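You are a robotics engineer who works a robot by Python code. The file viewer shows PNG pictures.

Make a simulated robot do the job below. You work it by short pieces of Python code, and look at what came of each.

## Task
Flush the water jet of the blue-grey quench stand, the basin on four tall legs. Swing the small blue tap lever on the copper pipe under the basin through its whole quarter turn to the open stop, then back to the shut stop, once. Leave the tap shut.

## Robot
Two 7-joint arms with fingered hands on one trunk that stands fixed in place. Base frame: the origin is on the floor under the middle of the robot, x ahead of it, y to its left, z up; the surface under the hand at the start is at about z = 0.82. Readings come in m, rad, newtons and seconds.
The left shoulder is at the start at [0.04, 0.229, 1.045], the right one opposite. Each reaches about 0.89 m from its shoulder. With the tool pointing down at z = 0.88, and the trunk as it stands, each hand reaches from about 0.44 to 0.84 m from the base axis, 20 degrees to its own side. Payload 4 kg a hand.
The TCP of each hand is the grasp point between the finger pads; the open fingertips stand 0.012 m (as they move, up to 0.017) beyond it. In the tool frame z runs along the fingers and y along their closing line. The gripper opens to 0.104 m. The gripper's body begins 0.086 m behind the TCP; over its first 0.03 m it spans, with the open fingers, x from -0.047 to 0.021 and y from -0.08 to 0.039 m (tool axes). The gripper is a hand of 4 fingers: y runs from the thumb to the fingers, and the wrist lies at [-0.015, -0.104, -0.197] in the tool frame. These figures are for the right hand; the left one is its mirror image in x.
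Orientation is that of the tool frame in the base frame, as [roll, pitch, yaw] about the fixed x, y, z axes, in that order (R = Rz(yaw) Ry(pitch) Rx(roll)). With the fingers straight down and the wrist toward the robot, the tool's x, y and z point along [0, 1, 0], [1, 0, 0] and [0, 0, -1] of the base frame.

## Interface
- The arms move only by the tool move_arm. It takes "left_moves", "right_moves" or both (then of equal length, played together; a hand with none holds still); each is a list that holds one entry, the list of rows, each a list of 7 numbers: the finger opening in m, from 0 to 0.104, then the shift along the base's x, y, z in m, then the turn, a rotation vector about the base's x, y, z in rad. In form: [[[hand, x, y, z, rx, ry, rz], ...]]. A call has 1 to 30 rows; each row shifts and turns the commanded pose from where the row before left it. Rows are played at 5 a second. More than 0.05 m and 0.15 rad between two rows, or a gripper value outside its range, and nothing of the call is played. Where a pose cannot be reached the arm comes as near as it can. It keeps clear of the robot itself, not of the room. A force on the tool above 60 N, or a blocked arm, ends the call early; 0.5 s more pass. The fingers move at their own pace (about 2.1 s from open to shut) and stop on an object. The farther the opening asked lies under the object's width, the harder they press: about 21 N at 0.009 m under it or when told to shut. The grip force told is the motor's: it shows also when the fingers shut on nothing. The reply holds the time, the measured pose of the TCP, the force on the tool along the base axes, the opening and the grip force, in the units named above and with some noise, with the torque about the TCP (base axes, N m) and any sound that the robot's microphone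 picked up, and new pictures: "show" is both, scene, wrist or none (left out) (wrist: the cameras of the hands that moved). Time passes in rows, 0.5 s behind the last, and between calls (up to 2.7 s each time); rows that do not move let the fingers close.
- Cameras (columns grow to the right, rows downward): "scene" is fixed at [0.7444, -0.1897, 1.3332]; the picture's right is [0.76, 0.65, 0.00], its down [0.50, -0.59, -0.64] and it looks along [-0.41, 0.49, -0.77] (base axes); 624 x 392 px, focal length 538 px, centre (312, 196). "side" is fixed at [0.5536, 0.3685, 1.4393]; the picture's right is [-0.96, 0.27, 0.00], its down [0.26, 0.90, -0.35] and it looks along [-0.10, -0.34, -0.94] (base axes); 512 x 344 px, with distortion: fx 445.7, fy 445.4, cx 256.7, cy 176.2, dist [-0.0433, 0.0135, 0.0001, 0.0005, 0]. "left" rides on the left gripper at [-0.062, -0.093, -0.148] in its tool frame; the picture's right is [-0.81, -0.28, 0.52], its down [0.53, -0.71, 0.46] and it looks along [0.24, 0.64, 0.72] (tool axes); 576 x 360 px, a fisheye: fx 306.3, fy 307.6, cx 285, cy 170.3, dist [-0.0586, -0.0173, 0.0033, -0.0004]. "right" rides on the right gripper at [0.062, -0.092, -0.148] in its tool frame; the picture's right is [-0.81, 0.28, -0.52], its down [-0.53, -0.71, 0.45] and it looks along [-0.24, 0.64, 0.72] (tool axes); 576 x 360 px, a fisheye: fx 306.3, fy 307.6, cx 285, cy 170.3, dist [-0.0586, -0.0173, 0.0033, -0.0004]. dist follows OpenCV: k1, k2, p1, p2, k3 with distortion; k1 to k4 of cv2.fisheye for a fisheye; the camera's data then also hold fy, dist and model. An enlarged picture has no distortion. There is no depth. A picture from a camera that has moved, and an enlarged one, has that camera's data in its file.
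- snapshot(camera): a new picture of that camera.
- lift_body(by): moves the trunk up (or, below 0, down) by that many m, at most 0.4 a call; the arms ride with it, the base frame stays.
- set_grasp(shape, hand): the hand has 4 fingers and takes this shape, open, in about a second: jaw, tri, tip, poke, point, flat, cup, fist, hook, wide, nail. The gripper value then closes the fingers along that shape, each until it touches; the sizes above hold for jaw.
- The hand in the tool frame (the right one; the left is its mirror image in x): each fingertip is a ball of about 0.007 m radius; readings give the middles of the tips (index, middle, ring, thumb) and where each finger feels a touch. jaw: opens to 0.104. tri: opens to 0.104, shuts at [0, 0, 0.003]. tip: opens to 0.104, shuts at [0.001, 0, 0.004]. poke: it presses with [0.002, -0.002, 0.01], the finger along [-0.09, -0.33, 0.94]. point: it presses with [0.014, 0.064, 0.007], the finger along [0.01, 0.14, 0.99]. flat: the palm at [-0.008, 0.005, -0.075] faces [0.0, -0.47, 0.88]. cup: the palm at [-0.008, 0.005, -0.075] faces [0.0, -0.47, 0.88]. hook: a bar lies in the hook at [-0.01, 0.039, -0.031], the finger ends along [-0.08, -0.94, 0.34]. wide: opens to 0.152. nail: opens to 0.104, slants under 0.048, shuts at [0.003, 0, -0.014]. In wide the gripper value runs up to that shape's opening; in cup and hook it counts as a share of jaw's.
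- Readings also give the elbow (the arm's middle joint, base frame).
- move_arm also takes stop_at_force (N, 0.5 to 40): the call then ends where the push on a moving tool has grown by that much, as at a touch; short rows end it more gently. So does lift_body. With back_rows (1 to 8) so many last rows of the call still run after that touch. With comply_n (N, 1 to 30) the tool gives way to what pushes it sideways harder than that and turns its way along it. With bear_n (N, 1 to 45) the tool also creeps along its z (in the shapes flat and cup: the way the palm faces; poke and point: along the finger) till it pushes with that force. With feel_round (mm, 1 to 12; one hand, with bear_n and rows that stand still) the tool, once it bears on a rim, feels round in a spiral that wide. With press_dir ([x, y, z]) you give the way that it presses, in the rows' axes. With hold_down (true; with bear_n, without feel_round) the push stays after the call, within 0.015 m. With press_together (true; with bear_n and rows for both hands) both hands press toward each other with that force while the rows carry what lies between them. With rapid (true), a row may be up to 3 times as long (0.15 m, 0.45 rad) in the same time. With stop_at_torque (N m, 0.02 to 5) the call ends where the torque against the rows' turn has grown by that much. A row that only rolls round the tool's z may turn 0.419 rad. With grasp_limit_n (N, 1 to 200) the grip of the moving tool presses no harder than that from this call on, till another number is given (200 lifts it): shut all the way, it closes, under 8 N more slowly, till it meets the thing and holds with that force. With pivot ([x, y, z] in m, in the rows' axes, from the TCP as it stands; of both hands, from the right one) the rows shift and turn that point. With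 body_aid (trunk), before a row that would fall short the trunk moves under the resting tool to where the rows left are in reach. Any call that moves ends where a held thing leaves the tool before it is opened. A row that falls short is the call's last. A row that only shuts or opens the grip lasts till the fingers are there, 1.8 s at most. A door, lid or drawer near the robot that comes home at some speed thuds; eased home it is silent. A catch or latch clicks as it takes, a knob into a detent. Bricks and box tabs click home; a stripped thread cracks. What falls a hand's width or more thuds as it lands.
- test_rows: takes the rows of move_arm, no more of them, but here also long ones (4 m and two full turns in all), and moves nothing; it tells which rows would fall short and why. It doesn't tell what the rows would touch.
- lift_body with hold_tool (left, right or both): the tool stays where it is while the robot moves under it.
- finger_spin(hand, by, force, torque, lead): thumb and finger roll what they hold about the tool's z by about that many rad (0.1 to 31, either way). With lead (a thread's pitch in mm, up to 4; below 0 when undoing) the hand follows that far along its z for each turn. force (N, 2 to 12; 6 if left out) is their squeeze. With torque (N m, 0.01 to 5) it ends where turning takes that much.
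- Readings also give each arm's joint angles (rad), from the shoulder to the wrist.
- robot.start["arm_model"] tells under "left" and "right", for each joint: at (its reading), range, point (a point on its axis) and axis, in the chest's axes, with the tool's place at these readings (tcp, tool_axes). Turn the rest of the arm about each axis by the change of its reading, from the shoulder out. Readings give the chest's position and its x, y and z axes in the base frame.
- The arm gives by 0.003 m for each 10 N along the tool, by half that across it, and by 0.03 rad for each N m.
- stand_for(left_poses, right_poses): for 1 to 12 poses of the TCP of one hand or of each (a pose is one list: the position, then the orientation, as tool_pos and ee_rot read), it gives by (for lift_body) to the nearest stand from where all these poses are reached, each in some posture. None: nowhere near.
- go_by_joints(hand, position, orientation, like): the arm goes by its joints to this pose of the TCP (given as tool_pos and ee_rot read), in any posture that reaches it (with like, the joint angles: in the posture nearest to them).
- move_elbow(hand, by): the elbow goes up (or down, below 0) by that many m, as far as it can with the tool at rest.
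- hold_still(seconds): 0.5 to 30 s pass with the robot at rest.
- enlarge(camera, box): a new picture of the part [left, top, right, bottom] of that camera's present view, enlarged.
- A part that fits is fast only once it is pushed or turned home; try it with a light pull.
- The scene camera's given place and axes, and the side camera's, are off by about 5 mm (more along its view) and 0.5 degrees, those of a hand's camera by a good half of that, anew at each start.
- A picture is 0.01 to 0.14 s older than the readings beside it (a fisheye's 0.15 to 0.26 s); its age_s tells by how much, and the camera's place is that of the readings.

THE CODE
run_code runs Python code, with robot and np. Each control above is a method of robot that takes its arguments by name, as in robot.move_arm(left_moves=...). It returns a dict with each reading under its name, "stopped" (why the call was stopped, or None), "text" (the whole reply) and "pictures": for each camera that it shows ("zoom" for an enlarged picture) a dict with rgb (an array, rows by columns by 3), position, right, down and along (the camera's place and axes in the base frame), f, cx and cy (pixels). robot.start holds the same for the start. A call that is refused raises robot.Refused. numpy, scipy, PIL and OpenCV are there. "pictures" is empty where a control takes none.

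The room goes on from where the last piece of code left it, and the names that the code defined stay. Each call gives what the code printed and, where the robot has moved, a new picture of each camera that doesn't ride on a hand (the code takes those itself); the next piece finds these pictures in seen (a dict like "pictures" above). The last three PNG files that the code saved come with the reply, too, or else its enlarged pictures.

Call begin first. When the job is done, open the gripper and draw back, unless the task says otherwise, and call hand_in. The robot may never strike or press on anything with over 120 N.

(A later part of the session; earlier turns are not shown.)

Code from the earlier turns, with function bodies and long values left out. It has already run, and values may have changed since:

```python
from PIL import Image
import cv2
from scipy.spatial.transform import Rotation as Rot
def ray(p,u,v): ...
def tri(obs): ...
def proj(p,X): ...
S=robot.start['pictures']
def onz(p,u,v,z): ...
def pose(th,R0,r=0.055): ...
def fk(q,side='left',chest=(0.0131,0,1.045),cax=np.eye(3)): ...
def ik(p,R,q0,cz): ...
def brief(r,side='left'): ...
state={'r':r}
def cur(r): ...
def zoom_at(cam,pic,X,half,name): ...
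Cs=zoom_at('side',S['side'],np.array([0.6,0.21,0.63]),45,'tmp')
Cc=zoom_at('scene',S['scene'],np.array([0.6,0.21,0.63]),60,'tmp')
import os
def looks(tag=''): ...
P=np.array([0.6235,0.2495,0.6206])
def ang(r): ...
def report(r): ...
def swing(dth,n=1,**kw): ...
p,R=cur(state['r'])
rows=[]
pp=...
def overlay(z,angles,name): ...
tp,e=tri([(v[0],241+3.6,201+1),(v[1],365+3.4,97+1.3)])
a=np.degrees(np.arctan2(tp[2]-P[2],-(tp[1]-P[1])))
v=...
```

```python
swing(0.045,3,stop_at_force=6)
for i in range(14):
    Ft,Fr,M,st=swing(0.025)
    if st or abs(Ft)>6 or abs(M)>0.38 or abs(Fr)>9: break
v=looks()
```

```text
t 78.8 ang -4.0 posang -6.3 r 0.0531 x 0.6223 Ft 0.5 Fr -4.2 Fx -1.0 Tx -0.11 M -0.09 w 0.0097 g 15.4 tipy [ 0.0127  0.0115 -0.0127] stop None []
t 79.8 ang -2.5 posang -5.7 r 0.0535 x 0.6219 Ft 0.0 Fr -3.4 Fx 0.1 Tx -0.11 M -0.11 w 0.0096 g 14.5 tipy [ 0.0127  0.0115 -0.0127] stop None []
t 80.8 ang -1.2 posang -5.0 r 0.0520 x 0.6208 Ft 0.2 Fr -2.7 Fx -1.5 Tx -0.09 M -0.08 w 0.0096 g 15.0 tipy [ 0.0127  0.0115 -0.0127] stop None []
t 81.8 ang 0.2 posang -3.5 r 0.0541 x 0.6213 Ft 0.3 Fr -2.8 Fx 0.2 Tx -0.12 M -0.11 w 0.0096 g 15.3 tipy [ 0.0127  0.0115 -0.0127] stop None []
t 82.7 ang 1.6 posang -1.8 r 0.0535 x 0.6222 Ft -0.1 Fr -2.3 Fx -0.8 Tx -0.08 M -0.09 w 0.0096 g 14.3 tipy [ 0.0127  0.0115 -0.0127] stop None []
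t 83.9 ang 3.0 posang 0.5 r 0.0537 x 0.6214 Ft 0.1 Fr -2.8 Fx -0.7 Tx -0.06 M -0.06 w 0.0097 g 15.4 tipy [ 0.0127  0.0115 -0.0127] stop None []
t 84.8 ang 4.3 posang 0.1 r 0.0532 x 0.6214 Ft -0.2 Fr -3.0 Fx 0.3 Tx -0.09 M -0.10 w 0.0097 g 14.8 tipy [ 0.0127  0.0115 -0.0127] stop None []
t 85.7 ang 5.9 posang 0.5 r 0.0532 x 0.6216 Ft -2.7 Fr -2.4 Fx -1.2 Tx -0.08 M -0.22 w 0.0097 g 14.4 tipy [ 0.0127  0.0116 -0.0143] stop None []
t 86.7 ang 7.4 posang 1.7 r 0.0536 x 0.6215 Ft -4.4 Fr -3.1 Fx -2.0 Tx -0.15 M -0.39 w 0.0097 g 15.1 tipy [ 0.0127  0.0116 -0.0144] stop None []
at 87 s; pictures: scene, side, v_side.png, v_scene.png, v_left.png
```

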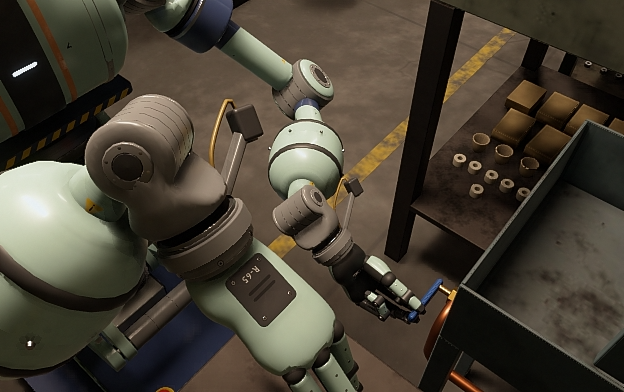

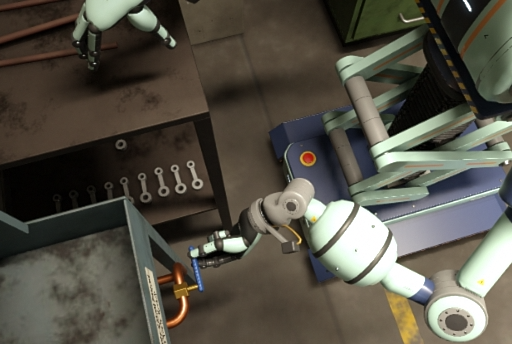

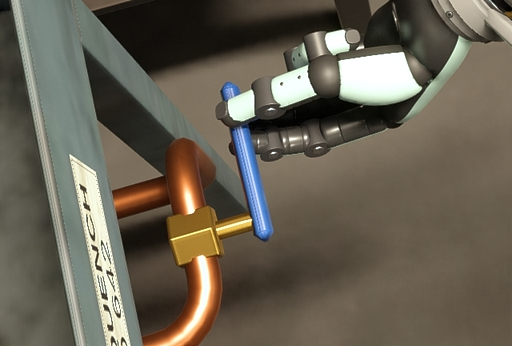

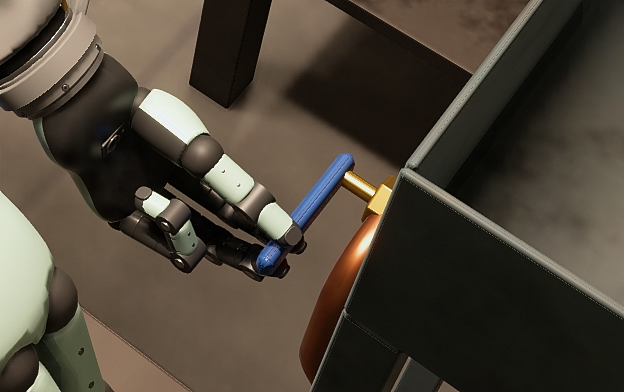

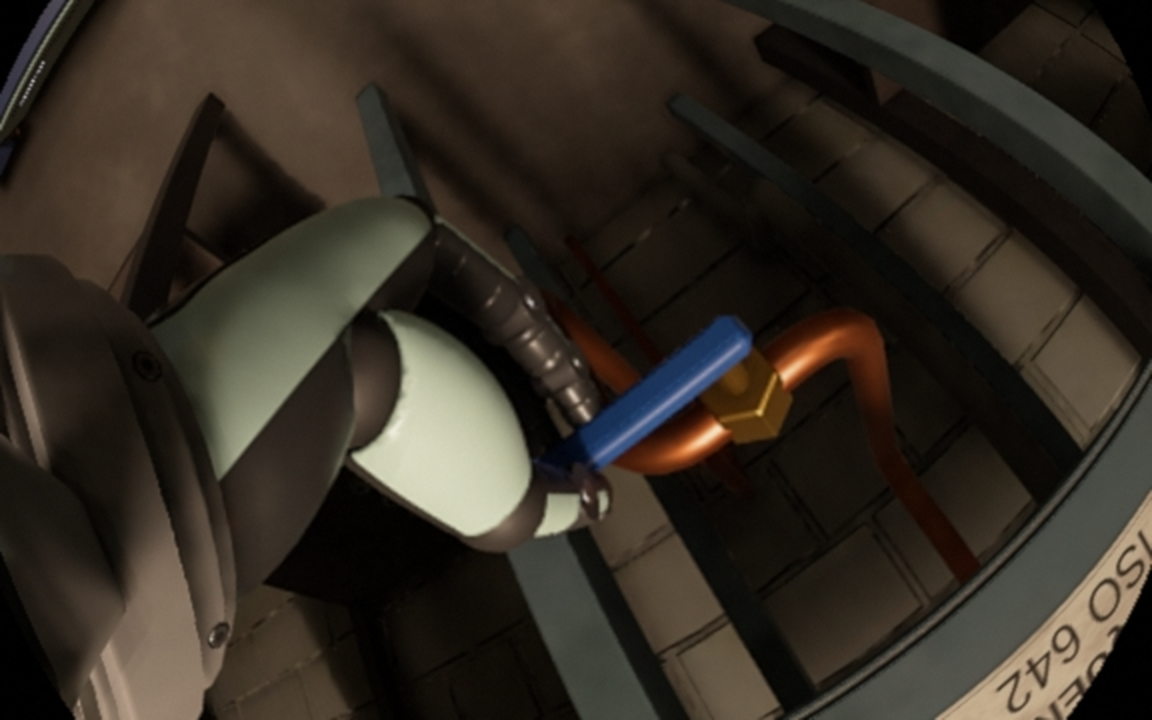

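```python
r=robot.move_arm(left_moves=[[[0.02,0,0,0,0,0,0]]*2+[[0.05,0,0,0,0,0,0]]*3]);brief(r)
r=robot.hold_still(seconds=0.8);brief(r);print(r['left_fingertips'],r.get('left_touch'))
if r['left_gripper_width']>0.04:
    r=robot.move_arm(left_moves=[[[0.05,-0.01,0,0,0,0,0]]*5],stop_at_force=4);brief(r)
    r=robot.move_arm(left_moves=[[[0.104,-0.015,0.006,0.006,0,0,0]]*6]);brief(r)
    r=robot.hold_still(seconds=3);brief(r)
Ds=zoom_at('side',S['side'],np.array([0.6,0.21,0.63]),45,'tmp')
Dc=zoom_at('scene',S['scene'],np.array([0.6,0.21,0.63]),60,'tmp');os.remove('tmp.png')
def blue(im):
    im=im.astype(int);m=(im[...,2]>im[...,0]+30)&(im[...,2]>im[...,1]+15)
    n,lab,st,c=cv2.connectedComponentsWithStats(m.astype(np.uint8));k=1+np.argmax(st[1:,4]);ys,xs=np.nonzero(lab==k)
    w,V=np.linalg.eigh(np.cov(xs,ys));return c[k].round(2),st[k],round(np.degrees(np.arctan(V[1,1]/V[0,1])),2)
for a,b in ((Cs,Ds),(Cc,Dc)): print(blue(a['rgb']),blue(b['rgb']))
Image.fromarray(np.hstack([Cc['rgb'],Dc['rgb']])).save('cmp_scene.png')
Image.fromarray(np.hstack([Cs['rgb'],Ds['rgb']])).save('cmp_side.png')
```

```text
t 89.8 stop None pos [0.6219, 0.196, 0.6191] rot [-1.566, 0.13, -1.57] F [0.4, 0.3, -0.2] T [0.0, -0.03, -0.02] w 0.0479 g 0.1
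t 90.6 stop None pos [0.6219, 0.196, 0.6191] rot [-1.566, 0.13, -1.57] F [-0.8, -0.1, -0.3] T [-0.03, -0.01, -0.03] w 0.0479 g 0.1
[[-0.0096, 0.0319, 0.0043], [0.0078, 0.0322, 0.0046], [0.0255, -0.0068, -0.0548], [-0.0002, -0.0335, 0.003]] None
t 93.2 stop None pos [0.5718, 0.1946, 0.6149] rot [-1.573, 0.136, -1.572] F [0.1, 0.4, 0.0] T [-0.01, -0.01, 0.0] w 0.0477 g 0.2
t 95.5 stop None pos [0.4824, 0.2303, 0.6525] rot [-1.572, 0.137, -1.571] F [0.4, 0.8, -0.2] T [-0.01, -0.01, 0.0] w 0.0964 g 0.1
t 98.6 stop None pos [0.4822, 0.2305, 0.6521] rot [-1.572, 0.137, -1.57] F [0.5, 0.1, -1.0] T [-0.03, 0.03, 0.01] w 0.0964 g 0.1
(array([211.32, 205.52]), array([ 183,  118,   58,  176, 3500], dtype=int32), np.float64(76.46)) (array([211.25, 205.33]), array([ 183,  118,   57,  176, 3457], dtype=int32), np.float64(76.52))
(array([354.58, 223.37]), array([ 300,  156,  112,  137, 3093], dtype=int32), np.float64(-51.54)) (array([354.63, 223.3 ]), array([ 300,  156,  112,  136, 3089], dtype=int32), np.float64(-51.54))
at 99 s; pictures: scene, side, cmp_scene.png, cmp_side.png
```

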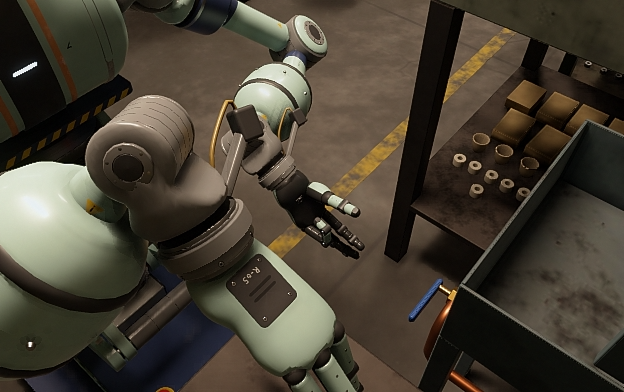

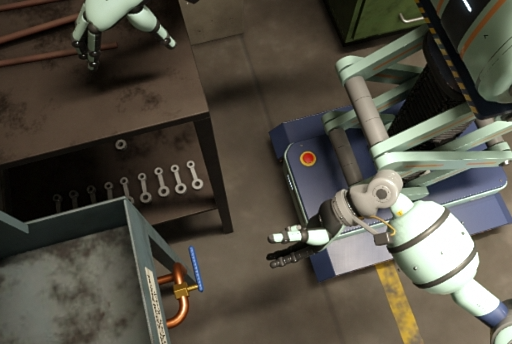

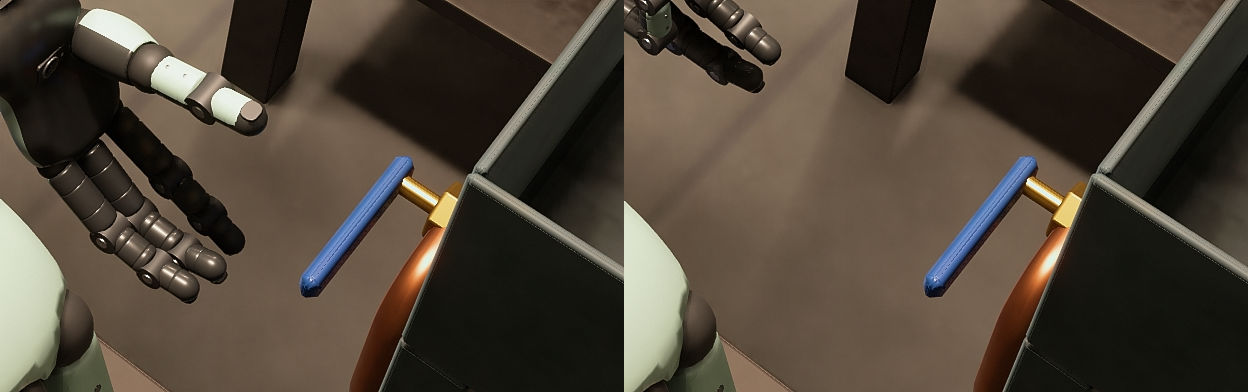

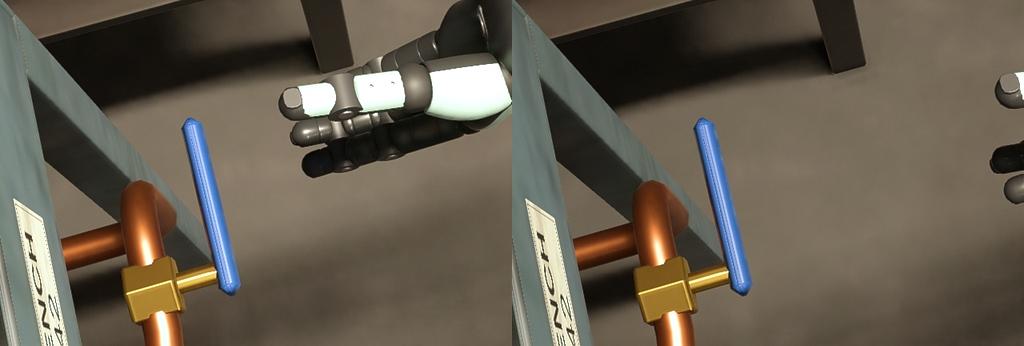

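Request:
hand_in()

```text
Handed in.
```

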